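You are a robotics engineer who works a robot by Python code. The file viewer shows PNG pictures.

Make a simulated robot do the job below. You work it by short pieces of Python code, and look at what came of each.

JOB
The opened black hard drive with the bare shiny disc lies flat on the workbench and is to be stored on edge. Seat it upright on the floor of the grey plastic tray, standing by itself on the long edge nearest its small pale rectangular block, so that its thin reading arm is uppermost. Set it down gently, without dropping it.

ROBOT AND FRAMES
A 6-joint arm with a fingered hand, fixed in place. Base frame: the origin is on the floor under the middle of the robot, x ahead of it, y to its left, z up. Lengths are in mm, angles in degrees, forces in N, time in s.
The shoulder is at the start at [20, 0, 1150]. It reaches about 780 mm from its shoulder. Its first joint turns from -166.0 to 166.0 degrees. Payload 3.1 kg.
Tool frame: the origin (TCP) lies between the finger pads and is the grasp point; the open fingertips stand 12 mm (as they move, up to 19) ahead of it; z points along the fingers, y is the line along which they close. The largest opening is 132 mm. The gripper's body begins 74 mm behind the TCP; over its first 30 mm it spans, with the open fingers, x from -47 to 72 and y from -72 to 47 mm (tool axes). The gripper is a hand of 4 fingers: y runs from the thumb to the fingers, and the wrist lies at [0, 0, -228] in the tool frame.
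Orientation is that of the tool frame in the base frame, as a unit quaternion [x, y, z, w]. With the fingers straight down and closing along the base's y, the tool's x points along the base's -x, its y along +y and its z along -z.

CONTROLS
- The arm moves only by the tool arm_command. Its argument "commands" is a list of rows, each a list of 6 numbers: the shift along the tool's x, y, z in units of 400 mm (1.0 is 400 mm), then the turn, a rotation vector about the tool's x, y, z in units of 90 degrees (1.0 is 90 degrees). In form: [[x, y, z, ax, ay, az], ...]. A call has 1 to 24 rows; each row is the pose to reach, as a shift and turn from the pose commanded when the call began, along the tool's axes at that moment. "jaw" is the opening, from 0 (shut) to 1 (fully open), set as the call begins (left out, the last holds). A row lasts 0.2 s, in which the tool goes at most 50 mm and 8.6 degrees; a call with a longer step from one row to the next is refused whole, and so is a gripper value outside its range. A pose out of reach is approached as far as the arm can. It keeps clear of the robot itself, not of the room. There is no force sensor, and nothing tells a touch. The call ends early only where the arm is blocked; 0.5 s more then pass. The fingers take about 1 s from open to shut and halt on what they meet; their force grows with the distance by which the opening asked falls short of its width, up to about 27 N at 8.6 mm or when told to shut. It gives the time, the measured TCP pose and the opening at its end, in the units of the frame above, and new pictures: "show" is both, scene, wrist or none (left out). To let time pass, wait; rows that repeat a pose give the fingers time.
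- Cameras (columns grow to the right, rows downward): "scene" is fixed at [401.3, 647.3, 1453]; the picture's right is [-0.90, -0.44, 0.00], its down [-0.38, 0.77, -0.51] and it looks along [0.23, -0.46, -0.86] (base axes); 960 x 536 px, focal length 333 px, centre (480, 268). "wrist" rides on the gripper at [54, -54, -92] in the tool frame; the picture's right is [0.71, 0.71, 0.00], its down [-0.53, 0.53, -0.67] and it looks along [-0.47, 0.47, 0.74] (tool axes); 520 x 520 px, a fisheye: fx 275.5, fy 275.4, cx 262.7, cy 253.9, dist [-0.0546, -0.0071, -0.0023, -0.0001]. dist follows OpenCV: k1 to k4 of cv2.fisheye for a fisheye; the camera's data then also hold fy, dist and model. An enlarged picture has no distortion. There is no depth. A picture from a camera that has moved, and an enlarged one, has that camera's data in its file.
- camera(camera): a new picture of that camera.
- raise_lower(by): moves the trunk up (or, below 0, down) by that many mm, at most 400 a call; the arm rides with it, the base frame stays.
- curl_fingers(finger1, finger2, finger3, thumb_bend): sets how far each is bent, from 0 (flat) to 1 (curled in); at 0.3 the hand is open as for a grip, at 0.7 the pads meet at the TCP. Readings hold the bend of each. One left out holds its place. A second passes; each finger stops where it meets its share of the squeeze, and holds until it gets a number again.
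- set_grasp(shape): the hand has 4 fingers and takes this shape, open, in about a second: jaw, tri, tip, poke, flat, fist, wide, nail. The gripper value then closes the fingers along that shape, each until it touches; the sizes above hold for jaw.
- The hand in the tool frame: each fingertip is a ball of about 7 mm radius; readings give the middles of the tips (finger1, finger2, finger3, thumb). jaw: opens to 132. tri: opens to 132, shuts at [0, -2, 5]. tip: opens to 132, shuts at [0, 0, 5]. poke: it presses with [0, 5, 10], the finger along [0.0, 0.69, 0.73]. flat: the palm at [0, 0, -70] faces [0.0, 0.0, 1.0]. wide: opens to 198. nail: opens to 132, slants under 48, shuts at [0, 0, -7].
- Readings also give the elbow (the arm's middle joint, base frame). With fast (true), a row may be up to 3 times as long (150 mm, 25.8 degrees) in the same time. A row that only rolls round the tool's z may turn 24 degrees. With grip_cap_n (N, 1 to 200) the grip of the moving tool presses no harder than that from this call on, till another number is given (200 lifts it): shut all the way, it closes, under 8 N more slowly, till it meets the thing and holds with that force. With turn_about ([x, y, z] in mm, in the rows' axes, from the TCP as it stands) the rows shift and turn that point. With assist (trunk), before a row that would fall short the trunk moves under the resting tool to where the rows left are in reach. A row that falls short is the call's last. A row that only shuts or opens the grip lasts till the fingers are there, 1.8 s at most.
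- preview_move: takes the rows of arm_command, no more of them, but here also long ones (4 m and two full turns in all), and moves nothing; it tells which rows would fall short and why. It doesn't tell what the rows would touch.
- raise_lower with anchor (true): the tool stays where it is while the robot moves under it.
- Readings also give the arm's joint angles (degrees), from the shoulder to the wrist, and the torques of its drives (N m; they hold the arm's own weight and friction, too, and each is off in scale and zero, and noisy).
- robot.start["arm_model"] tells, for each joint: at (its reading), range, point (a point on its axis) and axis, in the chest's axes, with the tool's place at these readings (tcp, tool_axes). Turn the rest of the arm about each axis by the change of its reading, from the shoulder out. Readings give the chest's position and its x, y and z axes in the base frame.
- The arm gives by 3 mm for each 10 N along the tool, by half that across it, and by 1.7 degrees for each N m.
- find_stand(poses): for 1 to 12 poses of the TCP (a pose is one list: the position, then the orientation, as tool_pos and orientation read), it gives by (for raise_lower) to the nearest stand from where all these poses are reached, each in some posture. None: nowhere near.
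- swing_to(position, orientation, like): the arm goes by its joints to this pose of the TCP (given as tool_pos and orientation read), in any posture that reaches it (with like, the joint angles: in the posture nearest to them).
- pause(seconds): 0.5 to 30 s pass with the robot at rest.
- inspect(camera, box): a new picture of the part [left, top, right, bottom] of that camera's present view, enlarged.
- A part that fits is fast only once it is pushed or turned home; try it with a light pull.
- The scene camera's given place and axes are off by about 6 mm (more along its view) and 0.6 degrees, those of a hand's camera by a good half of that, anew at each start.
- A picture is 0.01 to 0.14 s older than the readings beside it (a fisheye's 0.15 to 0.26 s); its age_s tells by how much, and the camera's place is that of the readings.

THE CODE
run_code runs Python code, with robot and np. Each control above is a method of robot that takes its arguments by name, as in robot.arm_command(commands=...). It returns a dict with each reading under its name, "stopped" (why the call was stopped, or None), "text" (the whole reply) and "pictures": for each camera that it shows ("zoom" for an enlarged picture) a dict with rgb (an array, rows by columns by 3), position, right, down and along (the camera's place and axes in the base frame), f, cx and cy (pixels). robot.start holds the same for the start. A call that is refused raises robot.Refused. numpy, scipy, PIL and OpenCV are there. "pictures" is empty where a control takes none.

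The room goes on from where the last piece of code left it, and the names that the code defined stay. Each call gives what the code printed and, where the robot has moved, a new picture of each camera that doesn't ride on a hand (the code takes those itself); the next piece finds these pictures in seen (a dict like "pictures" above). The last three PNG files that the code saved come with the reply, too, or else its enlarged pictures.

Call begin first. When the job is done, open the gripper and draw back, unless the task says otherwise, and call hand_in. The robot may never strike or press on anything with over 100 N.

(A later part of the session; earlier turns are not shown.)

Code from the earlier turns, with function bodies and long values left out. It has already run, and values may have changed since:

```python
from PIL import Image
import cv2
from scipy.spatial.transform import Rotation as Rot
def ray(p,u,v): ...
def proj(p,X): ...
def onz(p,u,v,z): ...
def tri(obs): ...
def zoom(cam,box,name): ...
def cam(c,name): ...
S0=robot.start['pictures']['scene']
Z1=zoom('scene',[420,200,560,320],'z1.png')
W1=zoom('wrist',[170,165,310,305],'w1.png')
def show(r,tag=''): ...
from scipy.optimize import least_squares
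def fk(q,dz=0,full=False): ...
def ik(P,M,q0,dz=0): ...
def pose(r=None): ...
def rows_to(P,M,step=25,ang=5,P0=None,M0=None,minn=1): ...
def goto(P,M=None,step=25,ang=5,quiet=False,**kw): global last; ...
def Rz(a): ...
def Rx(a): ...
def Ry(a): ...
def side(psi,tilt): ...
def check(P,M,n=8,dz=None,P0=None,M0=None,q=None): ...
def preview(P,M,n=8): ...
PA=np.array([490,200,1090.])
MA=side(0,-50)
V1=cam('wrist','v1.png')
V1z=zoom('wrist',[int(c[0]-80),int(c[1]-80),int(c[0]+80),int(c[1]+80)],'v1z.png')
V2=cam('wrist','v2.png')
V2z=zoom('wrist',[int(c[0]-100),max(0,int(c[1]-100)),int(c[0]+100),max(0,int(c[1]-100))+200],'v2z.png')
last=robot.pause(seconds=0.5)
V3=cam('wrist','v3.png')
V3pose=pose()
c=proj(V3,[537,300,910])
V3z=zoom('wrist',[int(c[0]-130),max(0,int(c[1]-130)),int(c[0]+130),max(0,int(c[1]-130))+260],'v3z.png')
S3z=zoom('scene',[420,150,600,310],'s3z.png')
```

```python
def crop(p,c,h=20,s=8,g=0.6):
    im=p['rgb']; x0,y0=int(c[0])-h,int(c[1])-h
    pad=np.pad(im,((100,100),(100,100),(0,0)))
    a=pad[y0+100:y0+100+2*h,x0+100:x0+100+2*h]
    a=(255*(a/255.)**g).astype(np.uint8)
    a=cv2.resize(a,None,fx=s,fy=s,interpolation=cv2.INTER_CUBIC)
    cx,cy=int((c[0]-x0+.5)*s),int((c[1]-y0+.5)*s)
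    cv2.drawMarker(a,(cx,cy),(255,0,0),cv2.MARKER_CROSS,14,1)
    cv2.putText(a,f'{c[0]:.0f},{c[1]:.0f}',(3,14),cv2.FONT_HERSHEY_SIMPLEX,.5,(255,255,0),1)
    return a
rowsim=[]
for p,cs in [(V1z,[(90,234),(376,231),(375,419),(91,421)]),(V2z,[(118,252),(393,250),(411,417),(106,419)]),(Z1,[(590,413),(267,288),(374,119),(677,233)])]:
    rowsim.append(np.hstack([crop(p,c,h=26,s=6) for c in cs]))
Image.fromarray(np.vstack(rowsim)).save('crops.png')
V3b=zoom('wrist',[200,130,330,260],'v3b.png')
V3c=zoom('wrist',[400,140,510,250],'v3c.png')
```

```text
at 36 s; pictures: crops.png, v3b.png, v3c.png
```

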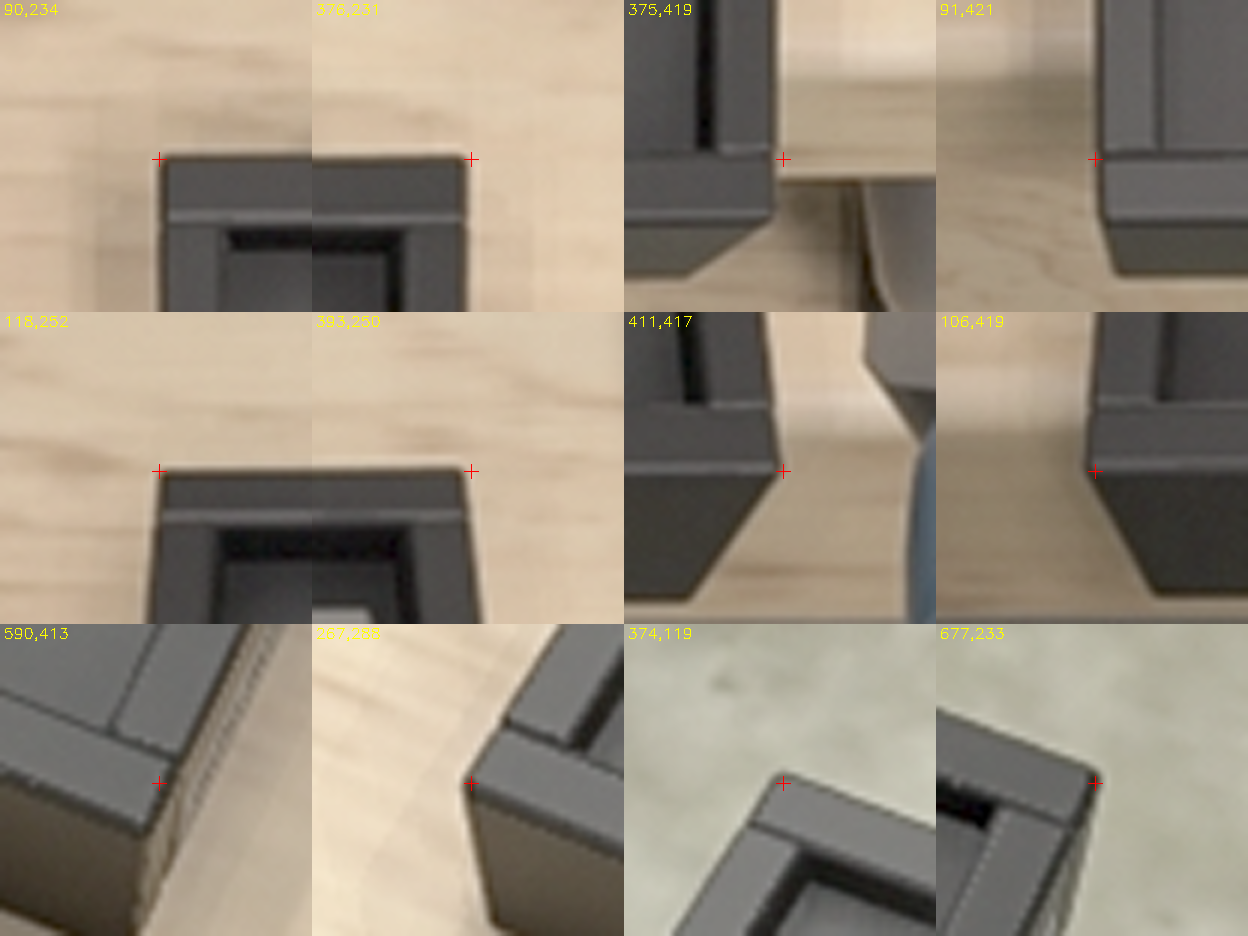

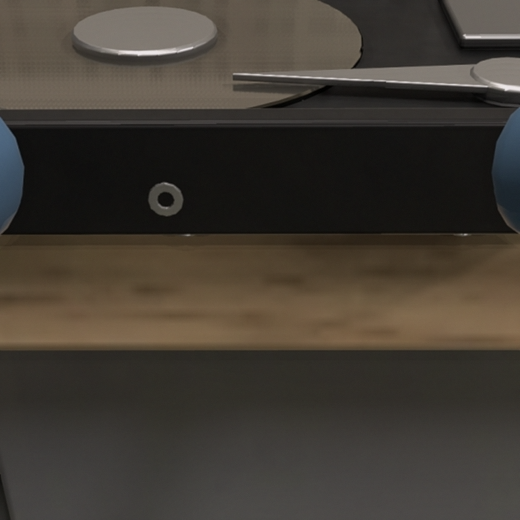

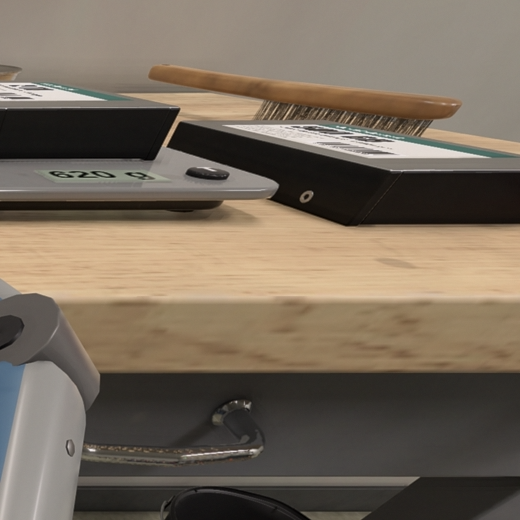

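```python
def corr(p,x):
    # x: shift(3, camera axes), rot(3, deg, camera axes)
    Rm=np.array([p['right'],p['down'],p['along']]).T
    q=dict(p); q['position']=p['position']+Rm@x[:3]
    R2=Rm@Rot.from_rotvec(np.radians(x[3:6])).as_matrix()
    q['right'],q['down'],q['along']=R2.T
    return q
def tips(ps,t): return ps[0]+np.array(t)@ps[1].T
T3=tips(V3pose,[[46,0,5],[0,46.5,5],[-46,0,5],[0,-46,5]])
def model(x):
    cx,cy,z0,yaw,L,Wd,T=x[12:19]
    f=lambda u,v,w: np.array([cx,cy,z0])+Rz(yaw)@np.array([u,v,w])
    m=dict(A=f(L/2,-Wd/2,T),B=f(-L/2,-Wd/2,T),C=f(-L/2,Wd/2,T),D=f(L/2,Wd/2,T),a=f(L/2,-Wd/2,0),b=f(-L/2,-Wd/2,0),c=f(-L/2,Wd/2,0),d=f(L/2,Wd/2,0))
    m['hub']=f(*x[19:22]);m['piv']=f(*x[22:25]);m['scr']=f(x[25],-Wd/2,x[26])
    for i in range(4): m[f't{i}']=T3[i]
    return m
OBS=[(V1z,0,dict(C=(90.3,233.5),D=(375.2,230.7),A=(373.5,429),B=(92,431),a=(359,438.5),b=(94.5,440.3),hub=(190,333),piv=(321,385),scr=(202,438))),
(V2z,0,dict(C=(118,251.7),D=(391.7,249.5),A=(410.5,417),B=(105,419),a=(396,438),b=(116.3,440),hub=(213,331),piv=(351,376),scr=(226,434))),
(V3z,0,dict(C=(174,293),D=(377,292),hub=(239,315),scr=(246,371))),
(V3b,0,dict(scr=(165.5,199),hub=(144,31))),
(W1,0,dict(A=(56,319),D=(236,431),b=(289,73),hub=(292,257),piv=(135,313))),
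(Z1,1,dict(C=(587.5,421.5),D=(266,288),A=(373.5,117.5),B=(678,231.5),c=(586,441),d=(271,312),hub=(521,279),piv=(404,176))),
(S3z,1,dict(t0=(429,195),t3=(537,232),t1=(426,264),t2=(525,301)))]
LINES=[(V1z,0,'top',[(385,405.3),(75,407.5)]),(V1z,0,'bot',[(385,422)]),(V2z,0,'top',[(415,411),(90,412)]),(V2z,0,'bot',[(90,443)]),(V3b,0,'bot',[(20,349),(500,349)]),(V3c,0,'top',[(150,298),(500,298)]),(V3c,0,'bot',[(150,373),(500,372)]),(Z1,1,'top',[(0,42),(335,169),(660,294),(715,316)])]
def res(x):
    m=model(x);o=[]
    for p,k,d in OBS:
        q=corr(p,x[6*k:6*k+6])
        for n,uv in d.items(): o+=list((proj(q,m[n])-uv)/(p['f']*0.002))
    for p,k,w,l in LINES:
        q=corr(p,x[6*k:6*k+6])
        for uv in l:
            oo,dd=ray(q,*uv); n=np.cross(dd,[1,0,0]);n/=np.linalg.norm(n)
            o.append(n@(np.array([0,x[27],x[14]-(x[28] if w=='bot' else 0)])-oo)/1.0)
    o+=list(x[:3]/3)+list(x[3:6]/.35)+list(x[6:9]/7)+list(x[9:12]/.6)
    return np.array(o)
x0=np.r_[np.zeros(12),537,331,890,0,147,101.6,26,-22,0,24,47,-28,24,-13,8,295,25]
s=least_squares(res,x0);X=s.x
np.set_printoptions(precision=2)
print('wrist',X[:6],'scene',X[6:12]);print('drive',X[12:19]);print('hub',X[19:22],'piv',X[22:25],'scr',X[25:27],'edge y',X[27],'thick',X[28]);print('rms',np.sqrt(np.mean(s.fun**2)),np.abs(s.fun).max())
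print('sd',np.sqrt(np.diag(np.linalg.inv(s.jac.T@s.jac)))[12:])
print(model(X))
CW,CS=X[:6].copy(),X[6:12].copy()
print('tips in wrist img',[proj(corr(V3,CW),t) for t in T3])
```

```text
wrist [-0.45  0.54 -8.98 -0.41 -0.34  0.18] scene [ 4.08 -1.7   9.96  0.39 -0.44  0.82]
drive [539.24 328.01 900.54  -0.07 146.1   99.98  19.96]
hub [-21.86  -0.45  20.13] piv [ 46.09 -27.28  19.72] scr [-15.06   8.26] edge y 296.97947846087 thick 34.90945092036903
rms 0.9429792884997861 3.525268063732967
sd [0.34 0.32 0.6  0.13 0.68 0.53 0.43 0.27 0.48 0.52 0.51 0.6  0.97 0.3
 0.46 0.47 0.79]
{'A': array([612.23, 277.94, 920.5 ]), 'B': array([466.13, 278.11, 920.5 ]), 'C': array([466.25, 378.09, 920.5 ]), 'D': array([612.35, 377.91, 920.5 ]), 'a': array([612.23, 277.94, 900.54]), 'b': array([466.13, 278.11, 900.54]), 'c': array([466.25, 378.09, 900.54]), 'd': array([612.35, 377.91, 900.54]), 'hub': array([517.38, 327.59, 920.67]), 'piv': array([585.29, 300.68, 920.26]), 'scr': array([524.12, 278.04, 908.8 ]), 't0': array([573.08, 224.77, 934.55]), 't1': array([573.52, 224.53, 869.15]), 't2': array([508.11, 224.43, 869.41]), 't3': array([508.02, 224.67, 934.46])}
tips in wrist img [array([343.85, 176.1 ]), array([324.63, 280.56]), array([209.81, 280.85]), array([190.79, 176.44])]
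at 36 s; pictures: none, as the robot has not moved
```

```python
def zoomn(camn,box): return robot.inspect(camera=camn,box=box)['pictures']['zoom']
def ball(im,q,Pt,r=7,col=(255,0,0)):
    c=proj(q,Pt); d=Pt-q['position']; dn=d/np.linalg.norm(d)
    e1=np.cross(dn,q['down']);e1/=np.linalg.norm(e1);e2=np.cross(dn,e1)
    pts=np.array([proj(q,Pt+r*(np.cos(a)*e1+np.sin(a)*e2)) for a in np.linspace(0,6.283,40)])
    cv2.polylines(im,[np.round(pts).astype(np.int32)],True,col,1)
ims=[];TZ=[]
for t in T3:
    c=proj(corr(V3,CW),t); p=zoomn('wrist',[int(c[0]-45),int(c[1]-45),int(c[0]+45),int(c[1]+45)]);TZ.append(p)
    im=p['rgb'].copy(); ball(im,corr(p,CW),t); ball(im,p,t,col=(0,255,0)); ims.append(im)
    print(proj(corr(p,CW),t),proj(p,t))
Image.fromarray(np.vstack([np.hstack([ims[3],ims[0]]),np.hstack([ims[2],ims[1]])])).save('tips.png')
p=zoomn('scene',[470,170,560,260]);im=p['rgb'].copy()
for t in T3: ball(im,corr(p,CS),t)
Image.fromarray(im).save('tips2.png')
```

```text
[231.78 292.24] [252.69 277.93]
[244.68 251.43] [250.94 277.33]
[281.17 253.92] [248.6  278.77]
[294.15 293.2 ] [250.35 275.05]
at 36 s; pictures: tips.png, tips2.png
```

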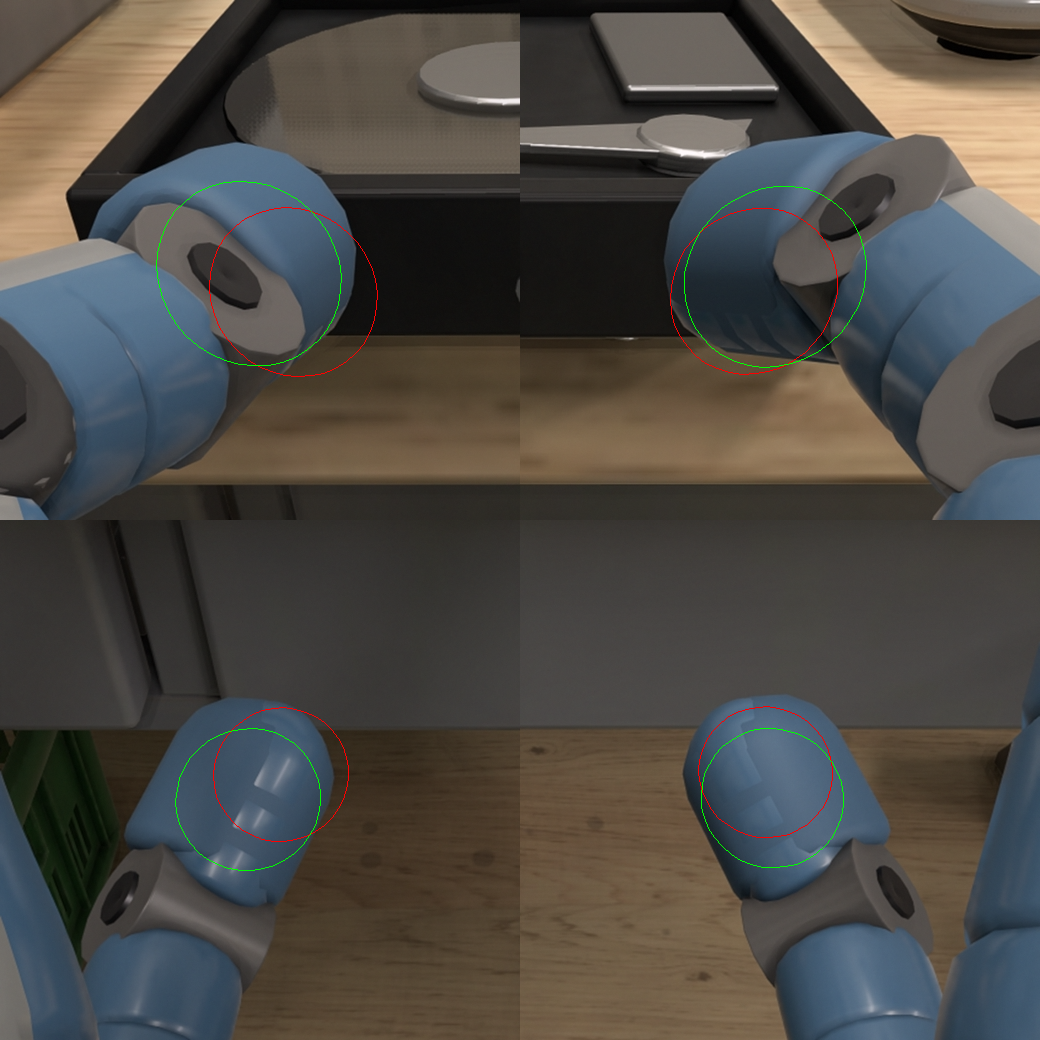

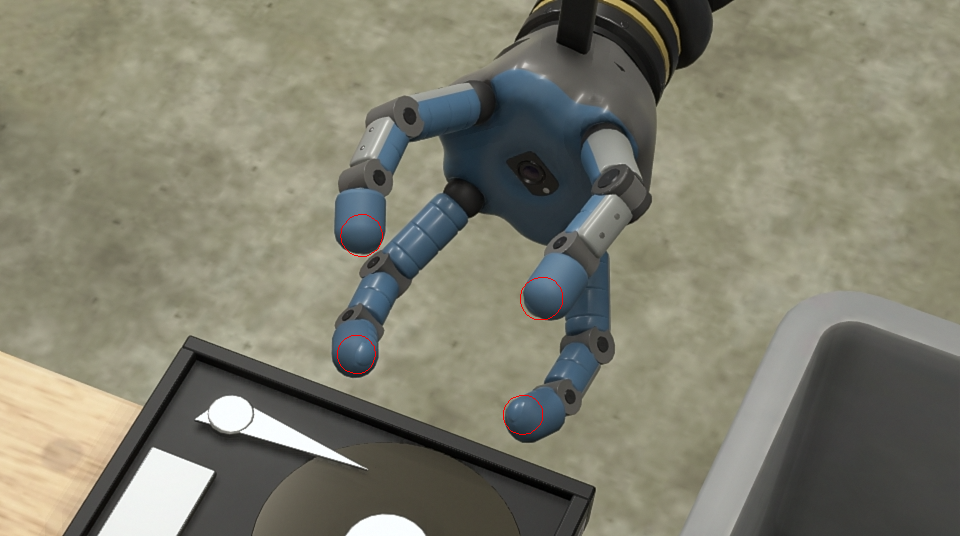

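```python
OBS+= [(TZ[1],0,dict(t1=(236,246))),(TZ[2],0,dict(t2=(264,248)))]
_res=res
def res(x):
    m=model(x);o=[]
    for p,k,d in OBS:
        q=corr(p,x[6*k:6*k+6])
        for n,uv in d.items(): o+=list((proj(q,m[n])-uv)/(p['f']*(0.005 if (n[0]=='t' and k==0) else 0.002)))
    for p,k,w,l in LINES:
        q=corr(p,x[6*k:6*k+6])
        for uv in l:
            oo,dd=ray(q,*uv); n=np.cross(dd,[1,0,0]);n/=np.linalg.norm(n)
            o.append(n@(np.array([0,x[27],x[14]-(x[28] if w=='bot' else 0)])-oo)/1.0)
    o+=list(x[:3]/[3,3,6])+list(x[3:6]/.35)+list(x[6:9]/[6,6,12])+list(x[9:12]/.6)
    return np.array(o)
s=least_squares(res,X);X=s.x
print('wrist',X[:6],'scene',X[6:12]);print('drive',X[12:19]);print('edge y',X[27],'thick',X[28]);print('rms',np.sqrt(np.mean(s.fun**2)),np.abs(s.fun).max())
CW,CS=X[:6].copy(),X[6:12].copy()
print(ik(np.array([555,282,910.5]),side(4,0),last['joint angles'],-200))
goto([553.5,252,910.5],side(4,0),jaw=0.42,step=10)
last=robot.pause(seconds=0.5); show(last)
def tipsw(): return tips(pose(),last['fingertips'])
print(tipsw())
def boxedges(im,q,c,R,dims=(146,100,20),col=(0,255,0)):
    L,Wd,T=dims
    V={(a,b,d):np.array(c)+R@np.array([a*L/2,b*Wd/2,d*T/2]) for a in(-1,1) for b in(-1,1) for d in(-1,1)}
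    for k1 in V:
        for k2 in V:
            if k1<k2 and sum(x!=y for x,y in zip(k1,k2))==1:
                pts=np.array([proj(q,V[k1]+(V[k2]-V[k1])*s) for s in np.linspace(0,1,12)])
                cv2.polylines(im,[np.round(pts).astype(np.int32)],False,col,1)
DC=np.array([X[12],X[13],X[14]+10]);DR=Rz(X[15])
def look(name,wbox=(130,70,400,340),sbox=(430,190,560,310),draw=True):
    w=zoomn('wrist',list(wbox)); s=zoomn('scene',list(sbox))
    a=(255*(w['rgb']/255.)**.75).astype(np.uint8);b=(255*(s['rgb']/255.)**.75).astype(np.uint8)
    if draw:
        for im,q in((a,corr(w,CW)),(b,corr(s,CS))):
            boxedges(im,q,DC,DR)
    a=cv2.resize(a,(1040,1040),interpolation=cv2.INTER_CUBIC)
    Image.fromarray(a).save(name+'w.png');Image.fromarray(b).save(name+'s.png')
    return w,s
w4,s4=look('a')
```

```text
wrist [  0.54   0.95 -10.03  -0.4   -0.46   0.1 ] scene [ 3.11 -1.52  9.3   0.4  -0.39  0.83]
drive [539.61 328.15 900.55  -0.03 146.67 100.3   20.09]
edge y 297.05060842092996 thick 35.087734452152226
rms 0.9061176083696767 3.428999280898359
(array([-5.95, 70.17,  0.  , 48.71, 94.77, 81.25, 15.81]), np.float64(2.0299149399682826e-10))
at [553.  251.8 909.9] err [-0.5 -0.2 -0.6] ang [ 0.26 -0.01 -0.01] q [-2.6, 68.1, 0.0, 52.9, 93.7, 84.4, 13.7] chest 949.4
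 t 37.5 pos [553.0, 251.5, 910.0] q [0.661, 0.247, 0.295, -0.644] gap 55.8 bend [0.54, 0.54, 0.53, 0.53] tips [[33.9, 0.1, 4.7], [0.2, 34.2, 5.0], [-34.8, 0.2, 4.8], [0.1, -33.8, 4.7]] stop None
[[577.27 254.37 933.96]
 [577.67 254.83 886.02]
 [528.99 258.14 885.23]
 [529.52 257.81 933.95]]
at 37 s; pictures: scene, aw.png, as.png
```

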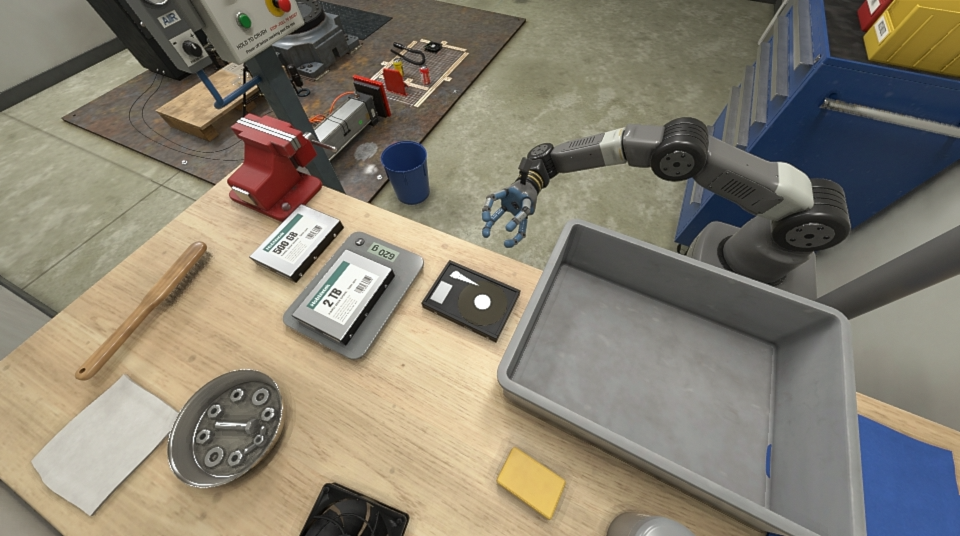

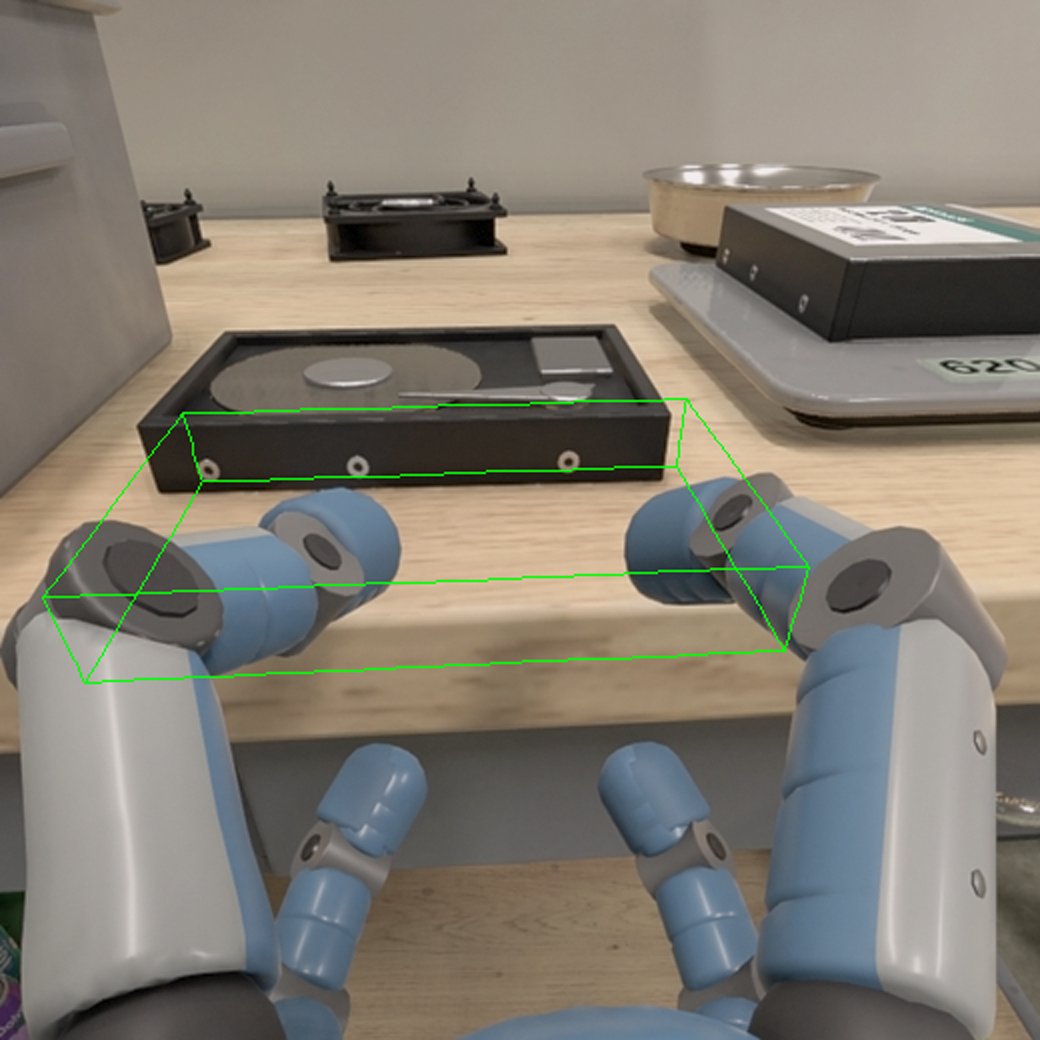

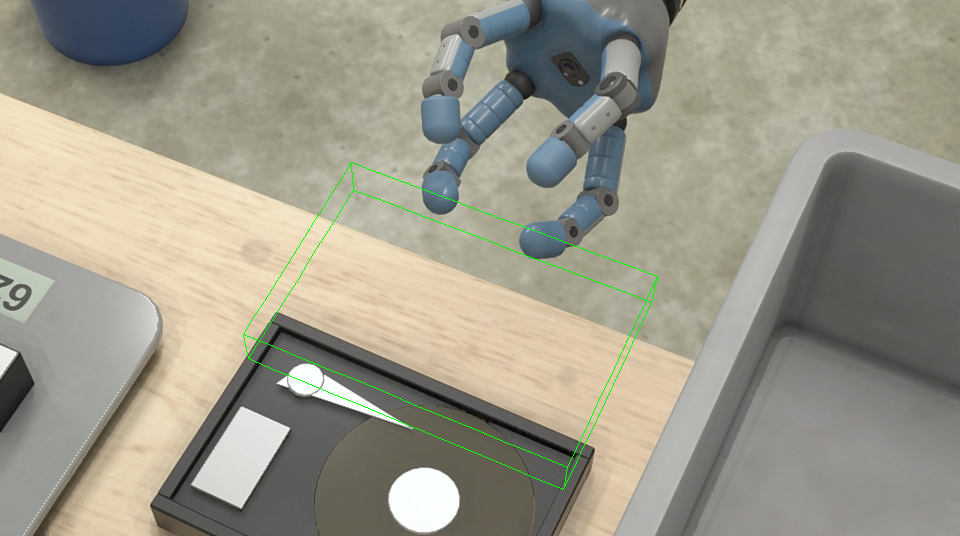

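```python
DIM=(146.5,100.2,20)
def pts_drive(c,R):
    L,Wd,T=DIM
    f=lambda u,v,w: np.array(c)+R@np.array([u,v,w])
    return dict(A=f(L/2,-Wd/2,T/2),B=f(-L/2,-Wd/2,T/2),C=f(-L/2,Wd/2,T/2),D=f(L/2,Wd/2,T/2),a=f(L/2,-Wd/2,-T/2),b=f(-L/2,-Wd/2,-T/2),c=f(-L/2,Wd/2,-T/2),d=f(L/2,Wd/2,-T/2),hub=f(-21.9,-.4,10),piv=f(46.2,-27.3,9.7))
def fitdrive(obs,c0,R0,flat=False):
    def un(x):
        if flat: return np.array([x[0],x[1],910.5]),Rz(x[2])
        return x[:3],Rot.from_rotvec(np.radians(x[3:])).as_matrix()@R0
    def f(x):
        m=pts_drive(*un(x));o=[]
        for p,k,d in obs:
            q=corr(p,CS if k else CW)
            for n,uv in d.items(): o+=list((proj(q,m[n])-uv)/(p['f']*0.002))
        return np.array(o)
    s=least_squares(f,[c0[0],c0[1],0] if flat else np.r_[c0,0,0,0])
    c,R=un(s.x);print('drive centre',c,'euler zyx',Rot.from_matrix(R).as_euler('ZYX',degrees=True),'rms',np.sqrt(np.mean(s.fun**2)).round(2))
    return c,R
ow=(w4,0,dict(C=(111,166),D=(307.5,162.5),A=(334.5,205.5),B=(69.5,212),b=(79,246),a=(330.5,240)))
os_=(s4,1,dict(A=(277,313),B=(594,451),D=(152,504),hub=(424,499),piv=(305,379)))
fitdrive([ow],DC,DR,True);fitdrive([os_],DC,DR,True)
DC,DR=fitdrive([ow,os_],DC,DR,True)
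last=robot.pause(seconds=2.0)
w4,s4=look('a',sbox=(400,230,550,360))
now=robot.camera(camera='scene')['pictures']['scene']['rgb']
d=np.abs(now.astype(int)-S0['rgb'].astype(int)).max(2)
Image.fromarray(np.clip(d*3,0,255).astype(np.uint8)).save('diff.png')
```

```text
drive centre [531.89 417.14 910.5 ] euler zyx [-0.97  0.    0.  ] rms 1.91
drive centre [533.39 414.59 910.5 ] euler zyx [-1.59  0.    0.  ] rms 0.53
drive centre [532.08 416.19 910.5 ] euler zyx [-1.14  0.    0.  ] rms 1.72
at 39 s; pictures: scene, aw.png, as.png, diff.png
```

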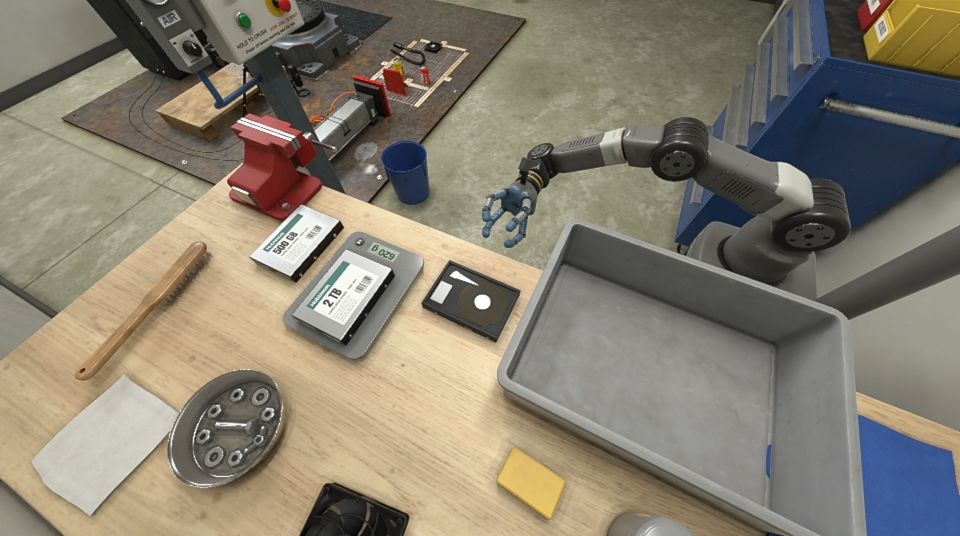

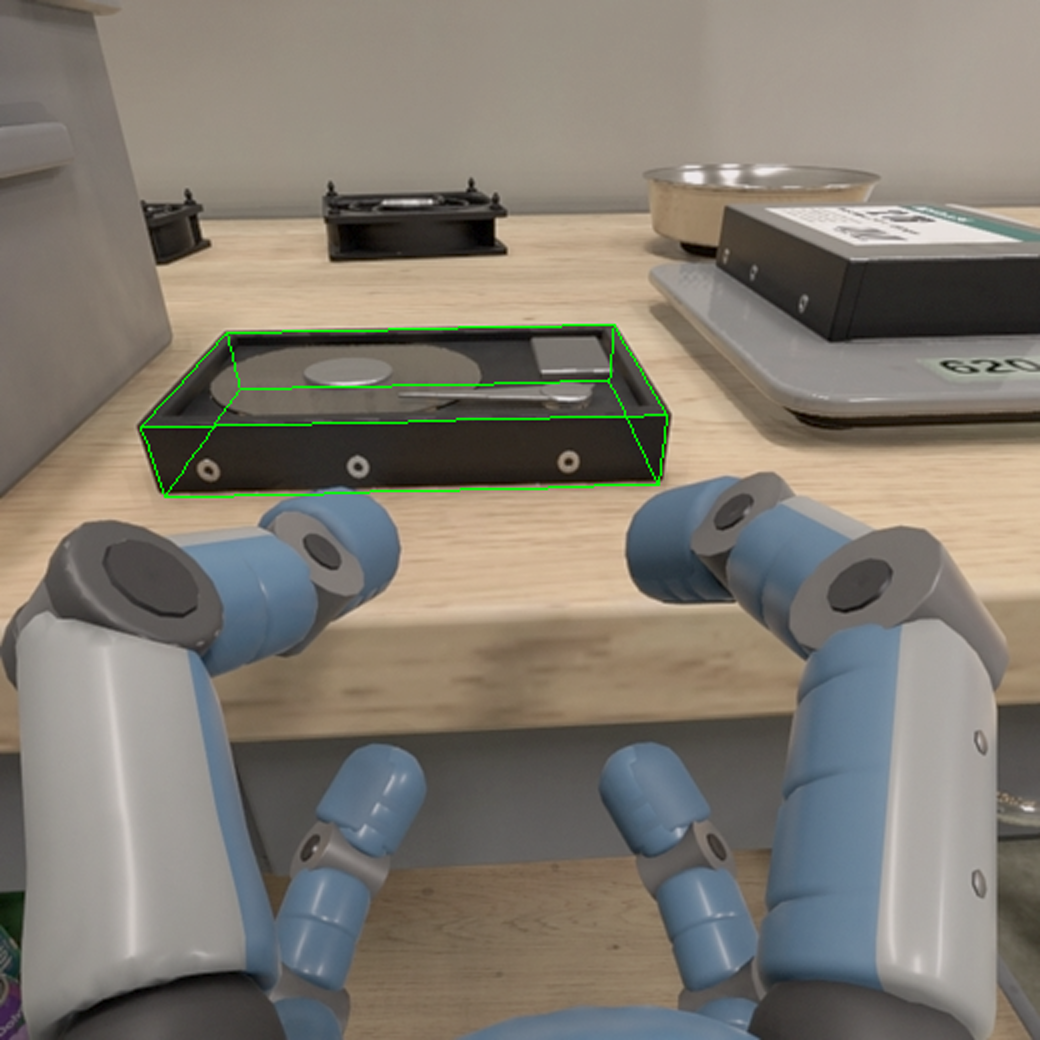

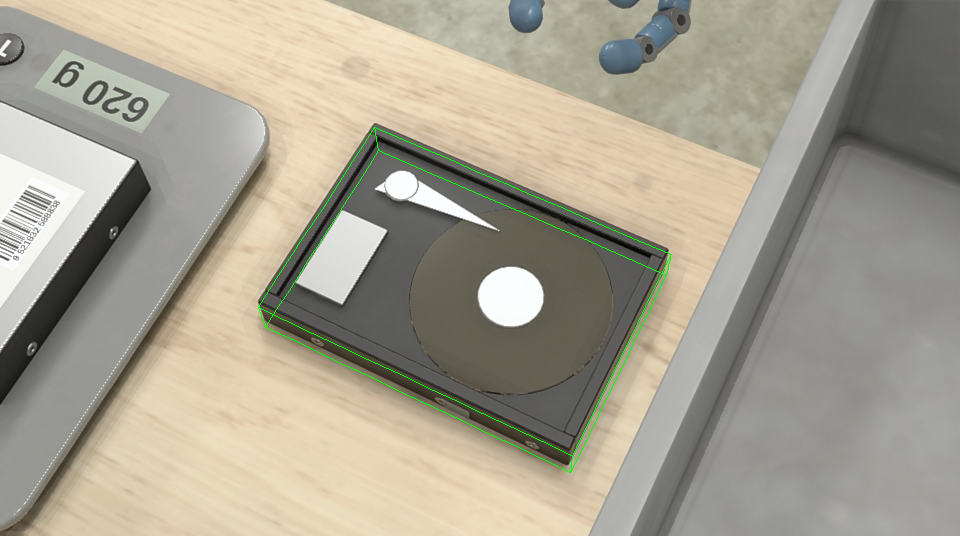

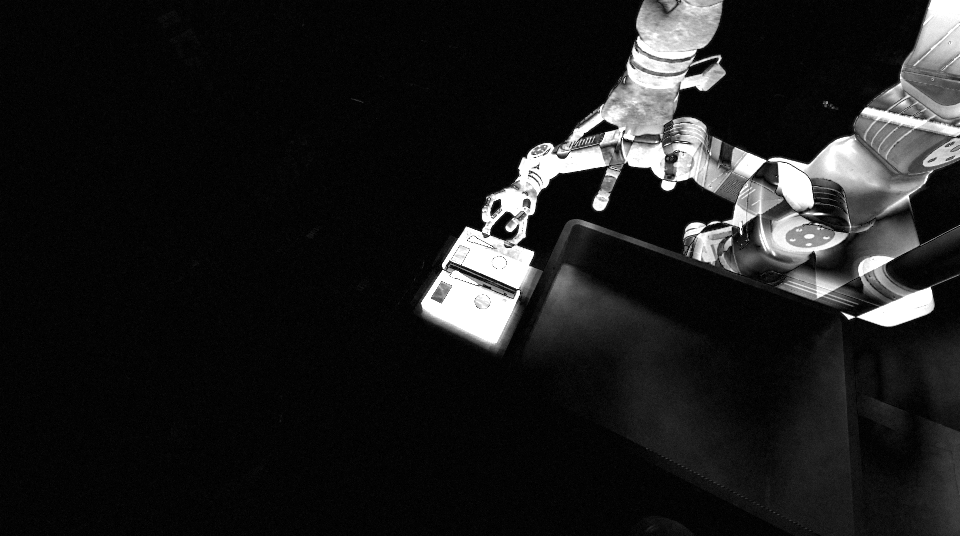

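```python
DC=np.array([533.0,415.0,910.5]);DR=Rz(-1.4)
MD=side(1.4,-28)
TM=np.array([-27.5,27.5,5])
def dragpose(x,y,z,M=None): 
    M=MD if M is None else M
    return np.array([x,y,z])-M@TM
mid=DC+DR@np.array([-19,-36,0]);print(mid)
print(ik(dragpose(mid[0],mid[1],922),MD,last['joint angles'],-85))
goto([540,225,910],side(2,0),step=12)
last=robot.raise_lower(by=115); 
goto(dragpose(mid[0]+5,300,975),MD,jaw=0.73,step=20)
print(preview(dragpose(mid[0],mid[1],940),MD))
goto(dragpose(mid[0],mid[1],942),MD,step=12)
last=robot.pause(seconds=0.5); show(last); print(tipsw())
w5,s5=look('a',wbox=(120,150,400,430),sbox=(400,200,570,360),draw=False)
```

```text
[513.13 379.47 910.5 ]
(array([-21.4 ,  66.29,   0.  ,  47.71,  70.31,  59.77,  32.2 ]), np.float64(2.579104853050792e-13))
at [541.3 224.8 910.8] err [ 1.3 -0.2  0.8] ang [0.12 0.36 0.03] q [0.4, 66.7, 0.0, 55.8, 91.0, 88.7, 12.7] chest 949.4
at [ 518.1  313.8 1011.6] err [-0.36 -0.04 -0.09] ang [-0.21  0.07 -0.05] q [-12.9, 54.5, 0.0, 58.7, 67.9, 67.3, 29.8] chest 1064.4
every row is in reach
fingertips at the last pose, as now bent (base frame): [[552.0, 416.0, 1009.0], [552.0, 380.0, 942.0], [475.0, 382.0, 942.0], [475.0, 418.0, 1010.0]]
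at [511.6 393.8 980. ] err [-1.86  0.49  1.31] ang [-0.16  0.2   0.02] q [-21.5, 62.9, 0.0, 49.4, 69.4, 60.2, 34.1] chest 1063.9
 t 46.5 pos [511.7, 393.5, 980.3] q [0.797, 0.318, 0.201, -0.473] gap 93.9 bend [0.41, 0.41, 0.41, 0.42] tips [[54.2, -0.7, 5.5], [-0.1, 53.6, 5.0], [-53.5, 0.2, 5.6], [0.3, -54.6, 5.0]] stop None
[[ 550.19  415.75 1011.8 ]
 [ 549.07  379.08  944.33]
 [ 473.59  381.43  944.31]
 [ 473.97  417.14 1012.3 ]]
at 47 s; pictures: scene, aw.png, as.png
```

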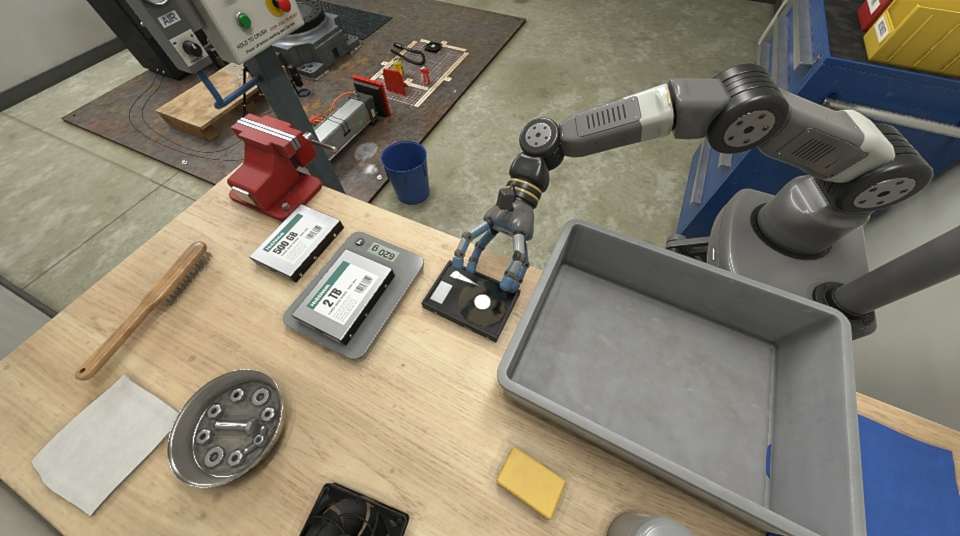

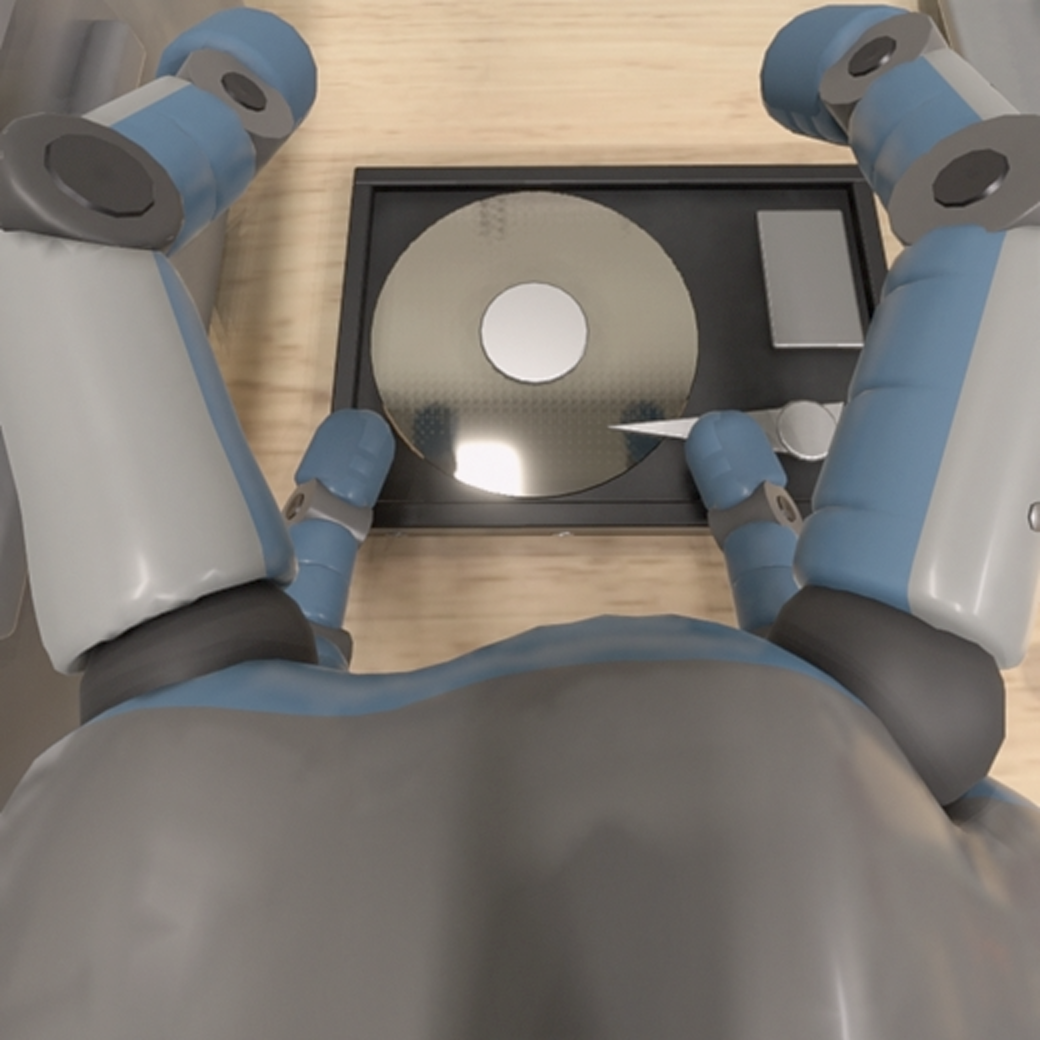

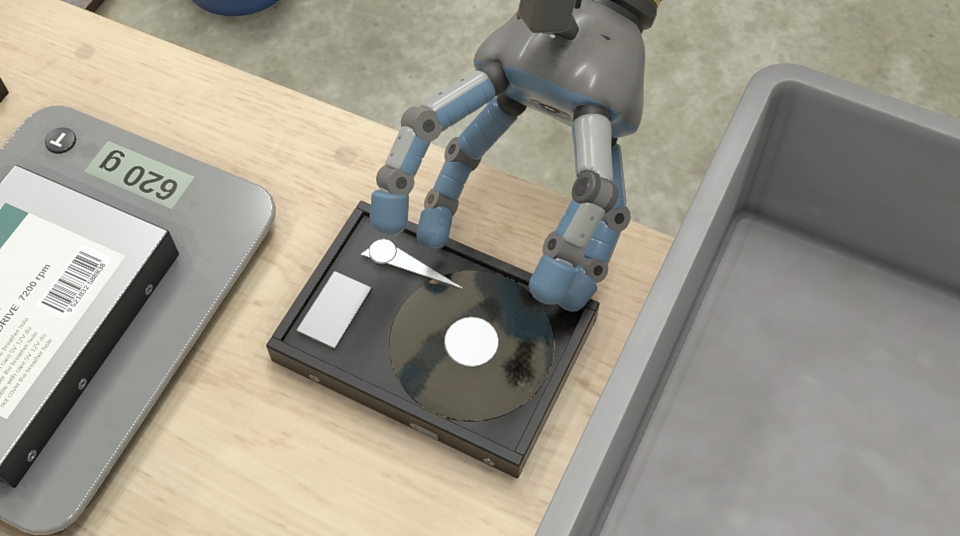

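```python
def rel(d,rv=(0,0,0),step=5,ang=2,about=None,hold=0,**kw):
    global last
    P0,M0=pose(); dl=M0.T@np.array(d,float); rl=M0.T@np.array(rv,float)
    n=int(max(1,np.ceil(np.linalg.norm(dl)/step),np.ceil(np.linalg.norm(rl)/ang)))
    assert n+hold<=24,n
    rows=[list(map(float,np.r_[dl/400,rl/90]*(i+1)/n)) for i in range(n)]
    rows+=[rows[-1]]*hold
    if about is not None: kw['turn_about']=list(map(float,M0.T@(np.array(about)-P0)))
    last=robot.arm_command(commands=rows,**kw)
    if last['stopped']: print('STOPPED',last['stopped'])
    return last
def st():
    t=tipsw(); print('tcp',last['tool_pos'],'f2',t[1],'f3',t[2],'loc',last['fingertips'][1],last['fingertips'][2],'tq',last['joint torques'])
rel([2,-1.5,-12],step=4,hold=1); st()
for i in range(4):
    rel([0,0,-2],step=2,hold=1); st()
w5,s5=look('a',wbox=(160,190,370,400),sbox=(420,230,550,350),draw=False)
```

```text
tcp [515.0, 393.0, 967.7] f2 [552.37 378.58 931.73] f3 [476.89 380.93 931.71] loc [-0.1, 53.6, 5.0] [-53.5, 0.2, 5.6] tq [-0.58, -14.25, 1.42, -5.79, 0.46, 0.36, -0.03]
tcp [514.2, 394.1, 966.0] f2 [551.57 379.68 930.03] f3 [476.09 382.03 930.01] loc [-0.1, 53.6, 5.0] [-53.5, 0.2, 5.6] tq [-0.79, -14.66, 1.26, -5.42, 0.58, 0.26, -0.13]
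tcp [516.4, 392.4, 963.8] f2 [553.89 378.07 927.93] f3 [478.41 380.32 927.69] loc [-0.1, 53.6, 5.0] [-53.5, 0.2, 5.6] tq [-0.63, -14.58, 1.31, -5.03, 0.41, 0.21, -0.14]
tcp [515.9, 392.2, 963.4] f2 [553.33 377.7  927.53] f3 [477.85 380.14 927.34] loc [-0.1, 53.6, 5.0] [-53.5, 0.2, 5.6] tq [-1.12, -13.04, 1.33, -4.35, 0.15, 0.21, -0.11]
tcp [516.1, 392.2, 963.3] f2 [553.76 378.45 926.94] f3 [478.05 380.14 927.24] loc [0.0, 53.8, 5.9] [-53.5, 0.2, 5.6] tq [-0.95, -9.94, 1.21, -3.58, -0.63, 0.02, -0.09]
at 50 s; pictures: scene, aw.png, as.png
```

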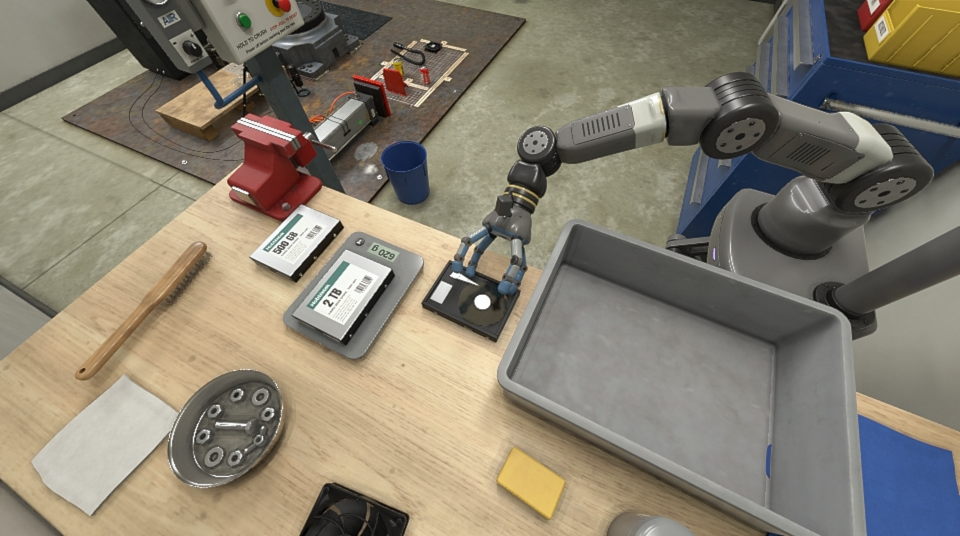

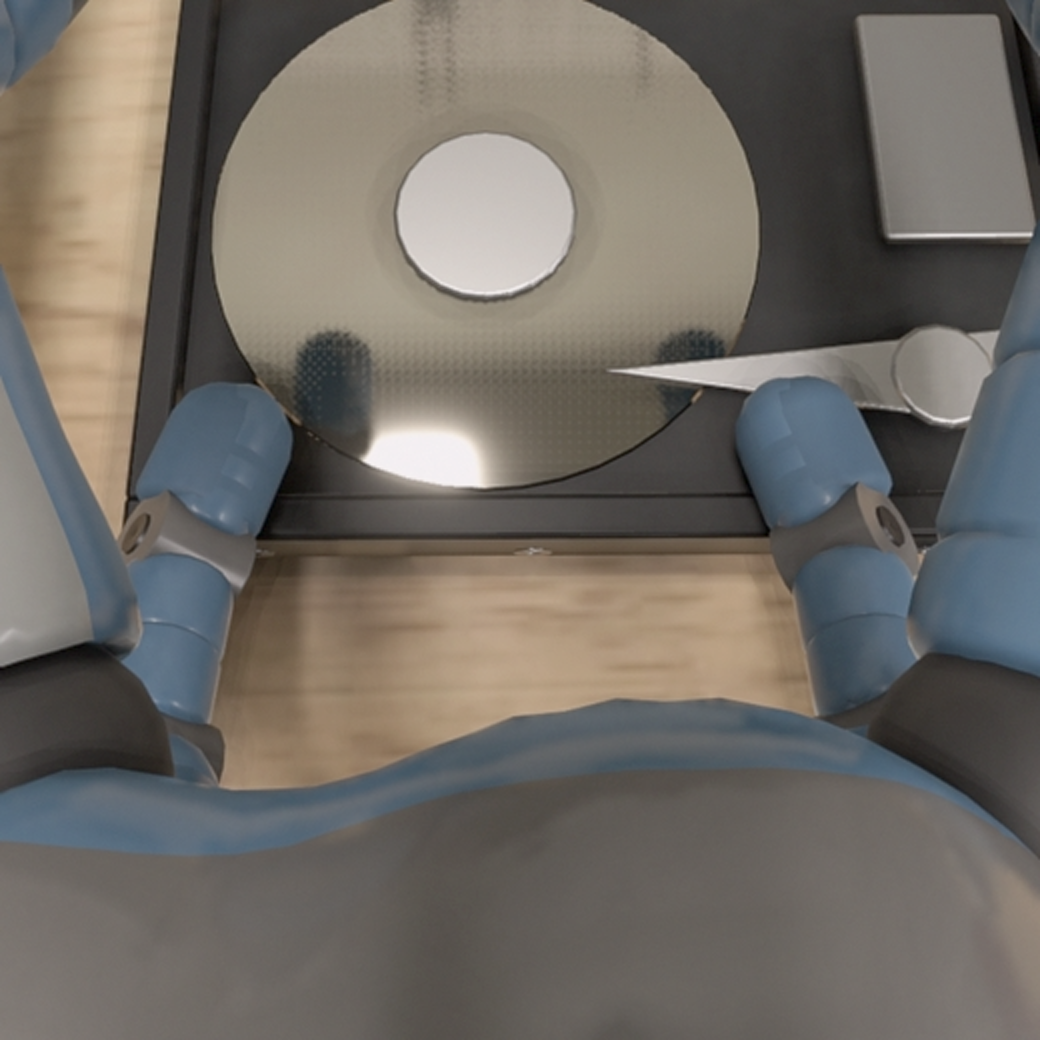

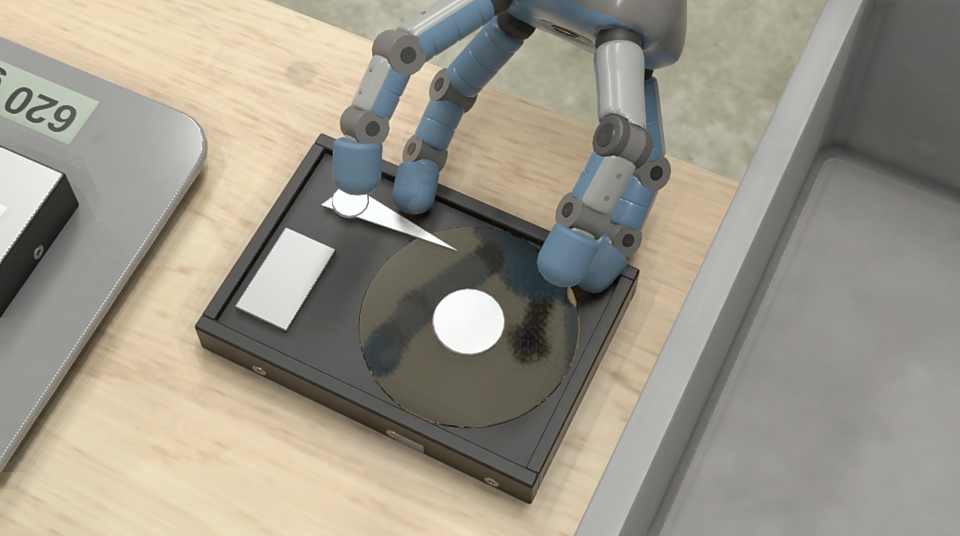

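```python
rel([0,-20,-0.5],step=4,hold=1); st()
w5,s5=look('a',wbox=(160,190,370,400),sbox=(420,230,550,350),draw=False)
```

```text
tcp [515.9, 373.7, 963.9] f2 [553.71 360.31 927.57] f3 [478.   361.98 927.57] loc [0.0, 53.8, 5.9] [-53.5, 0.2, 5.6] tq [0.53, -8.72, 1.28, -2.41, -1.43, -0.22, -0.12]
at 52 s; pictures: scene, aw.png, as.png
```

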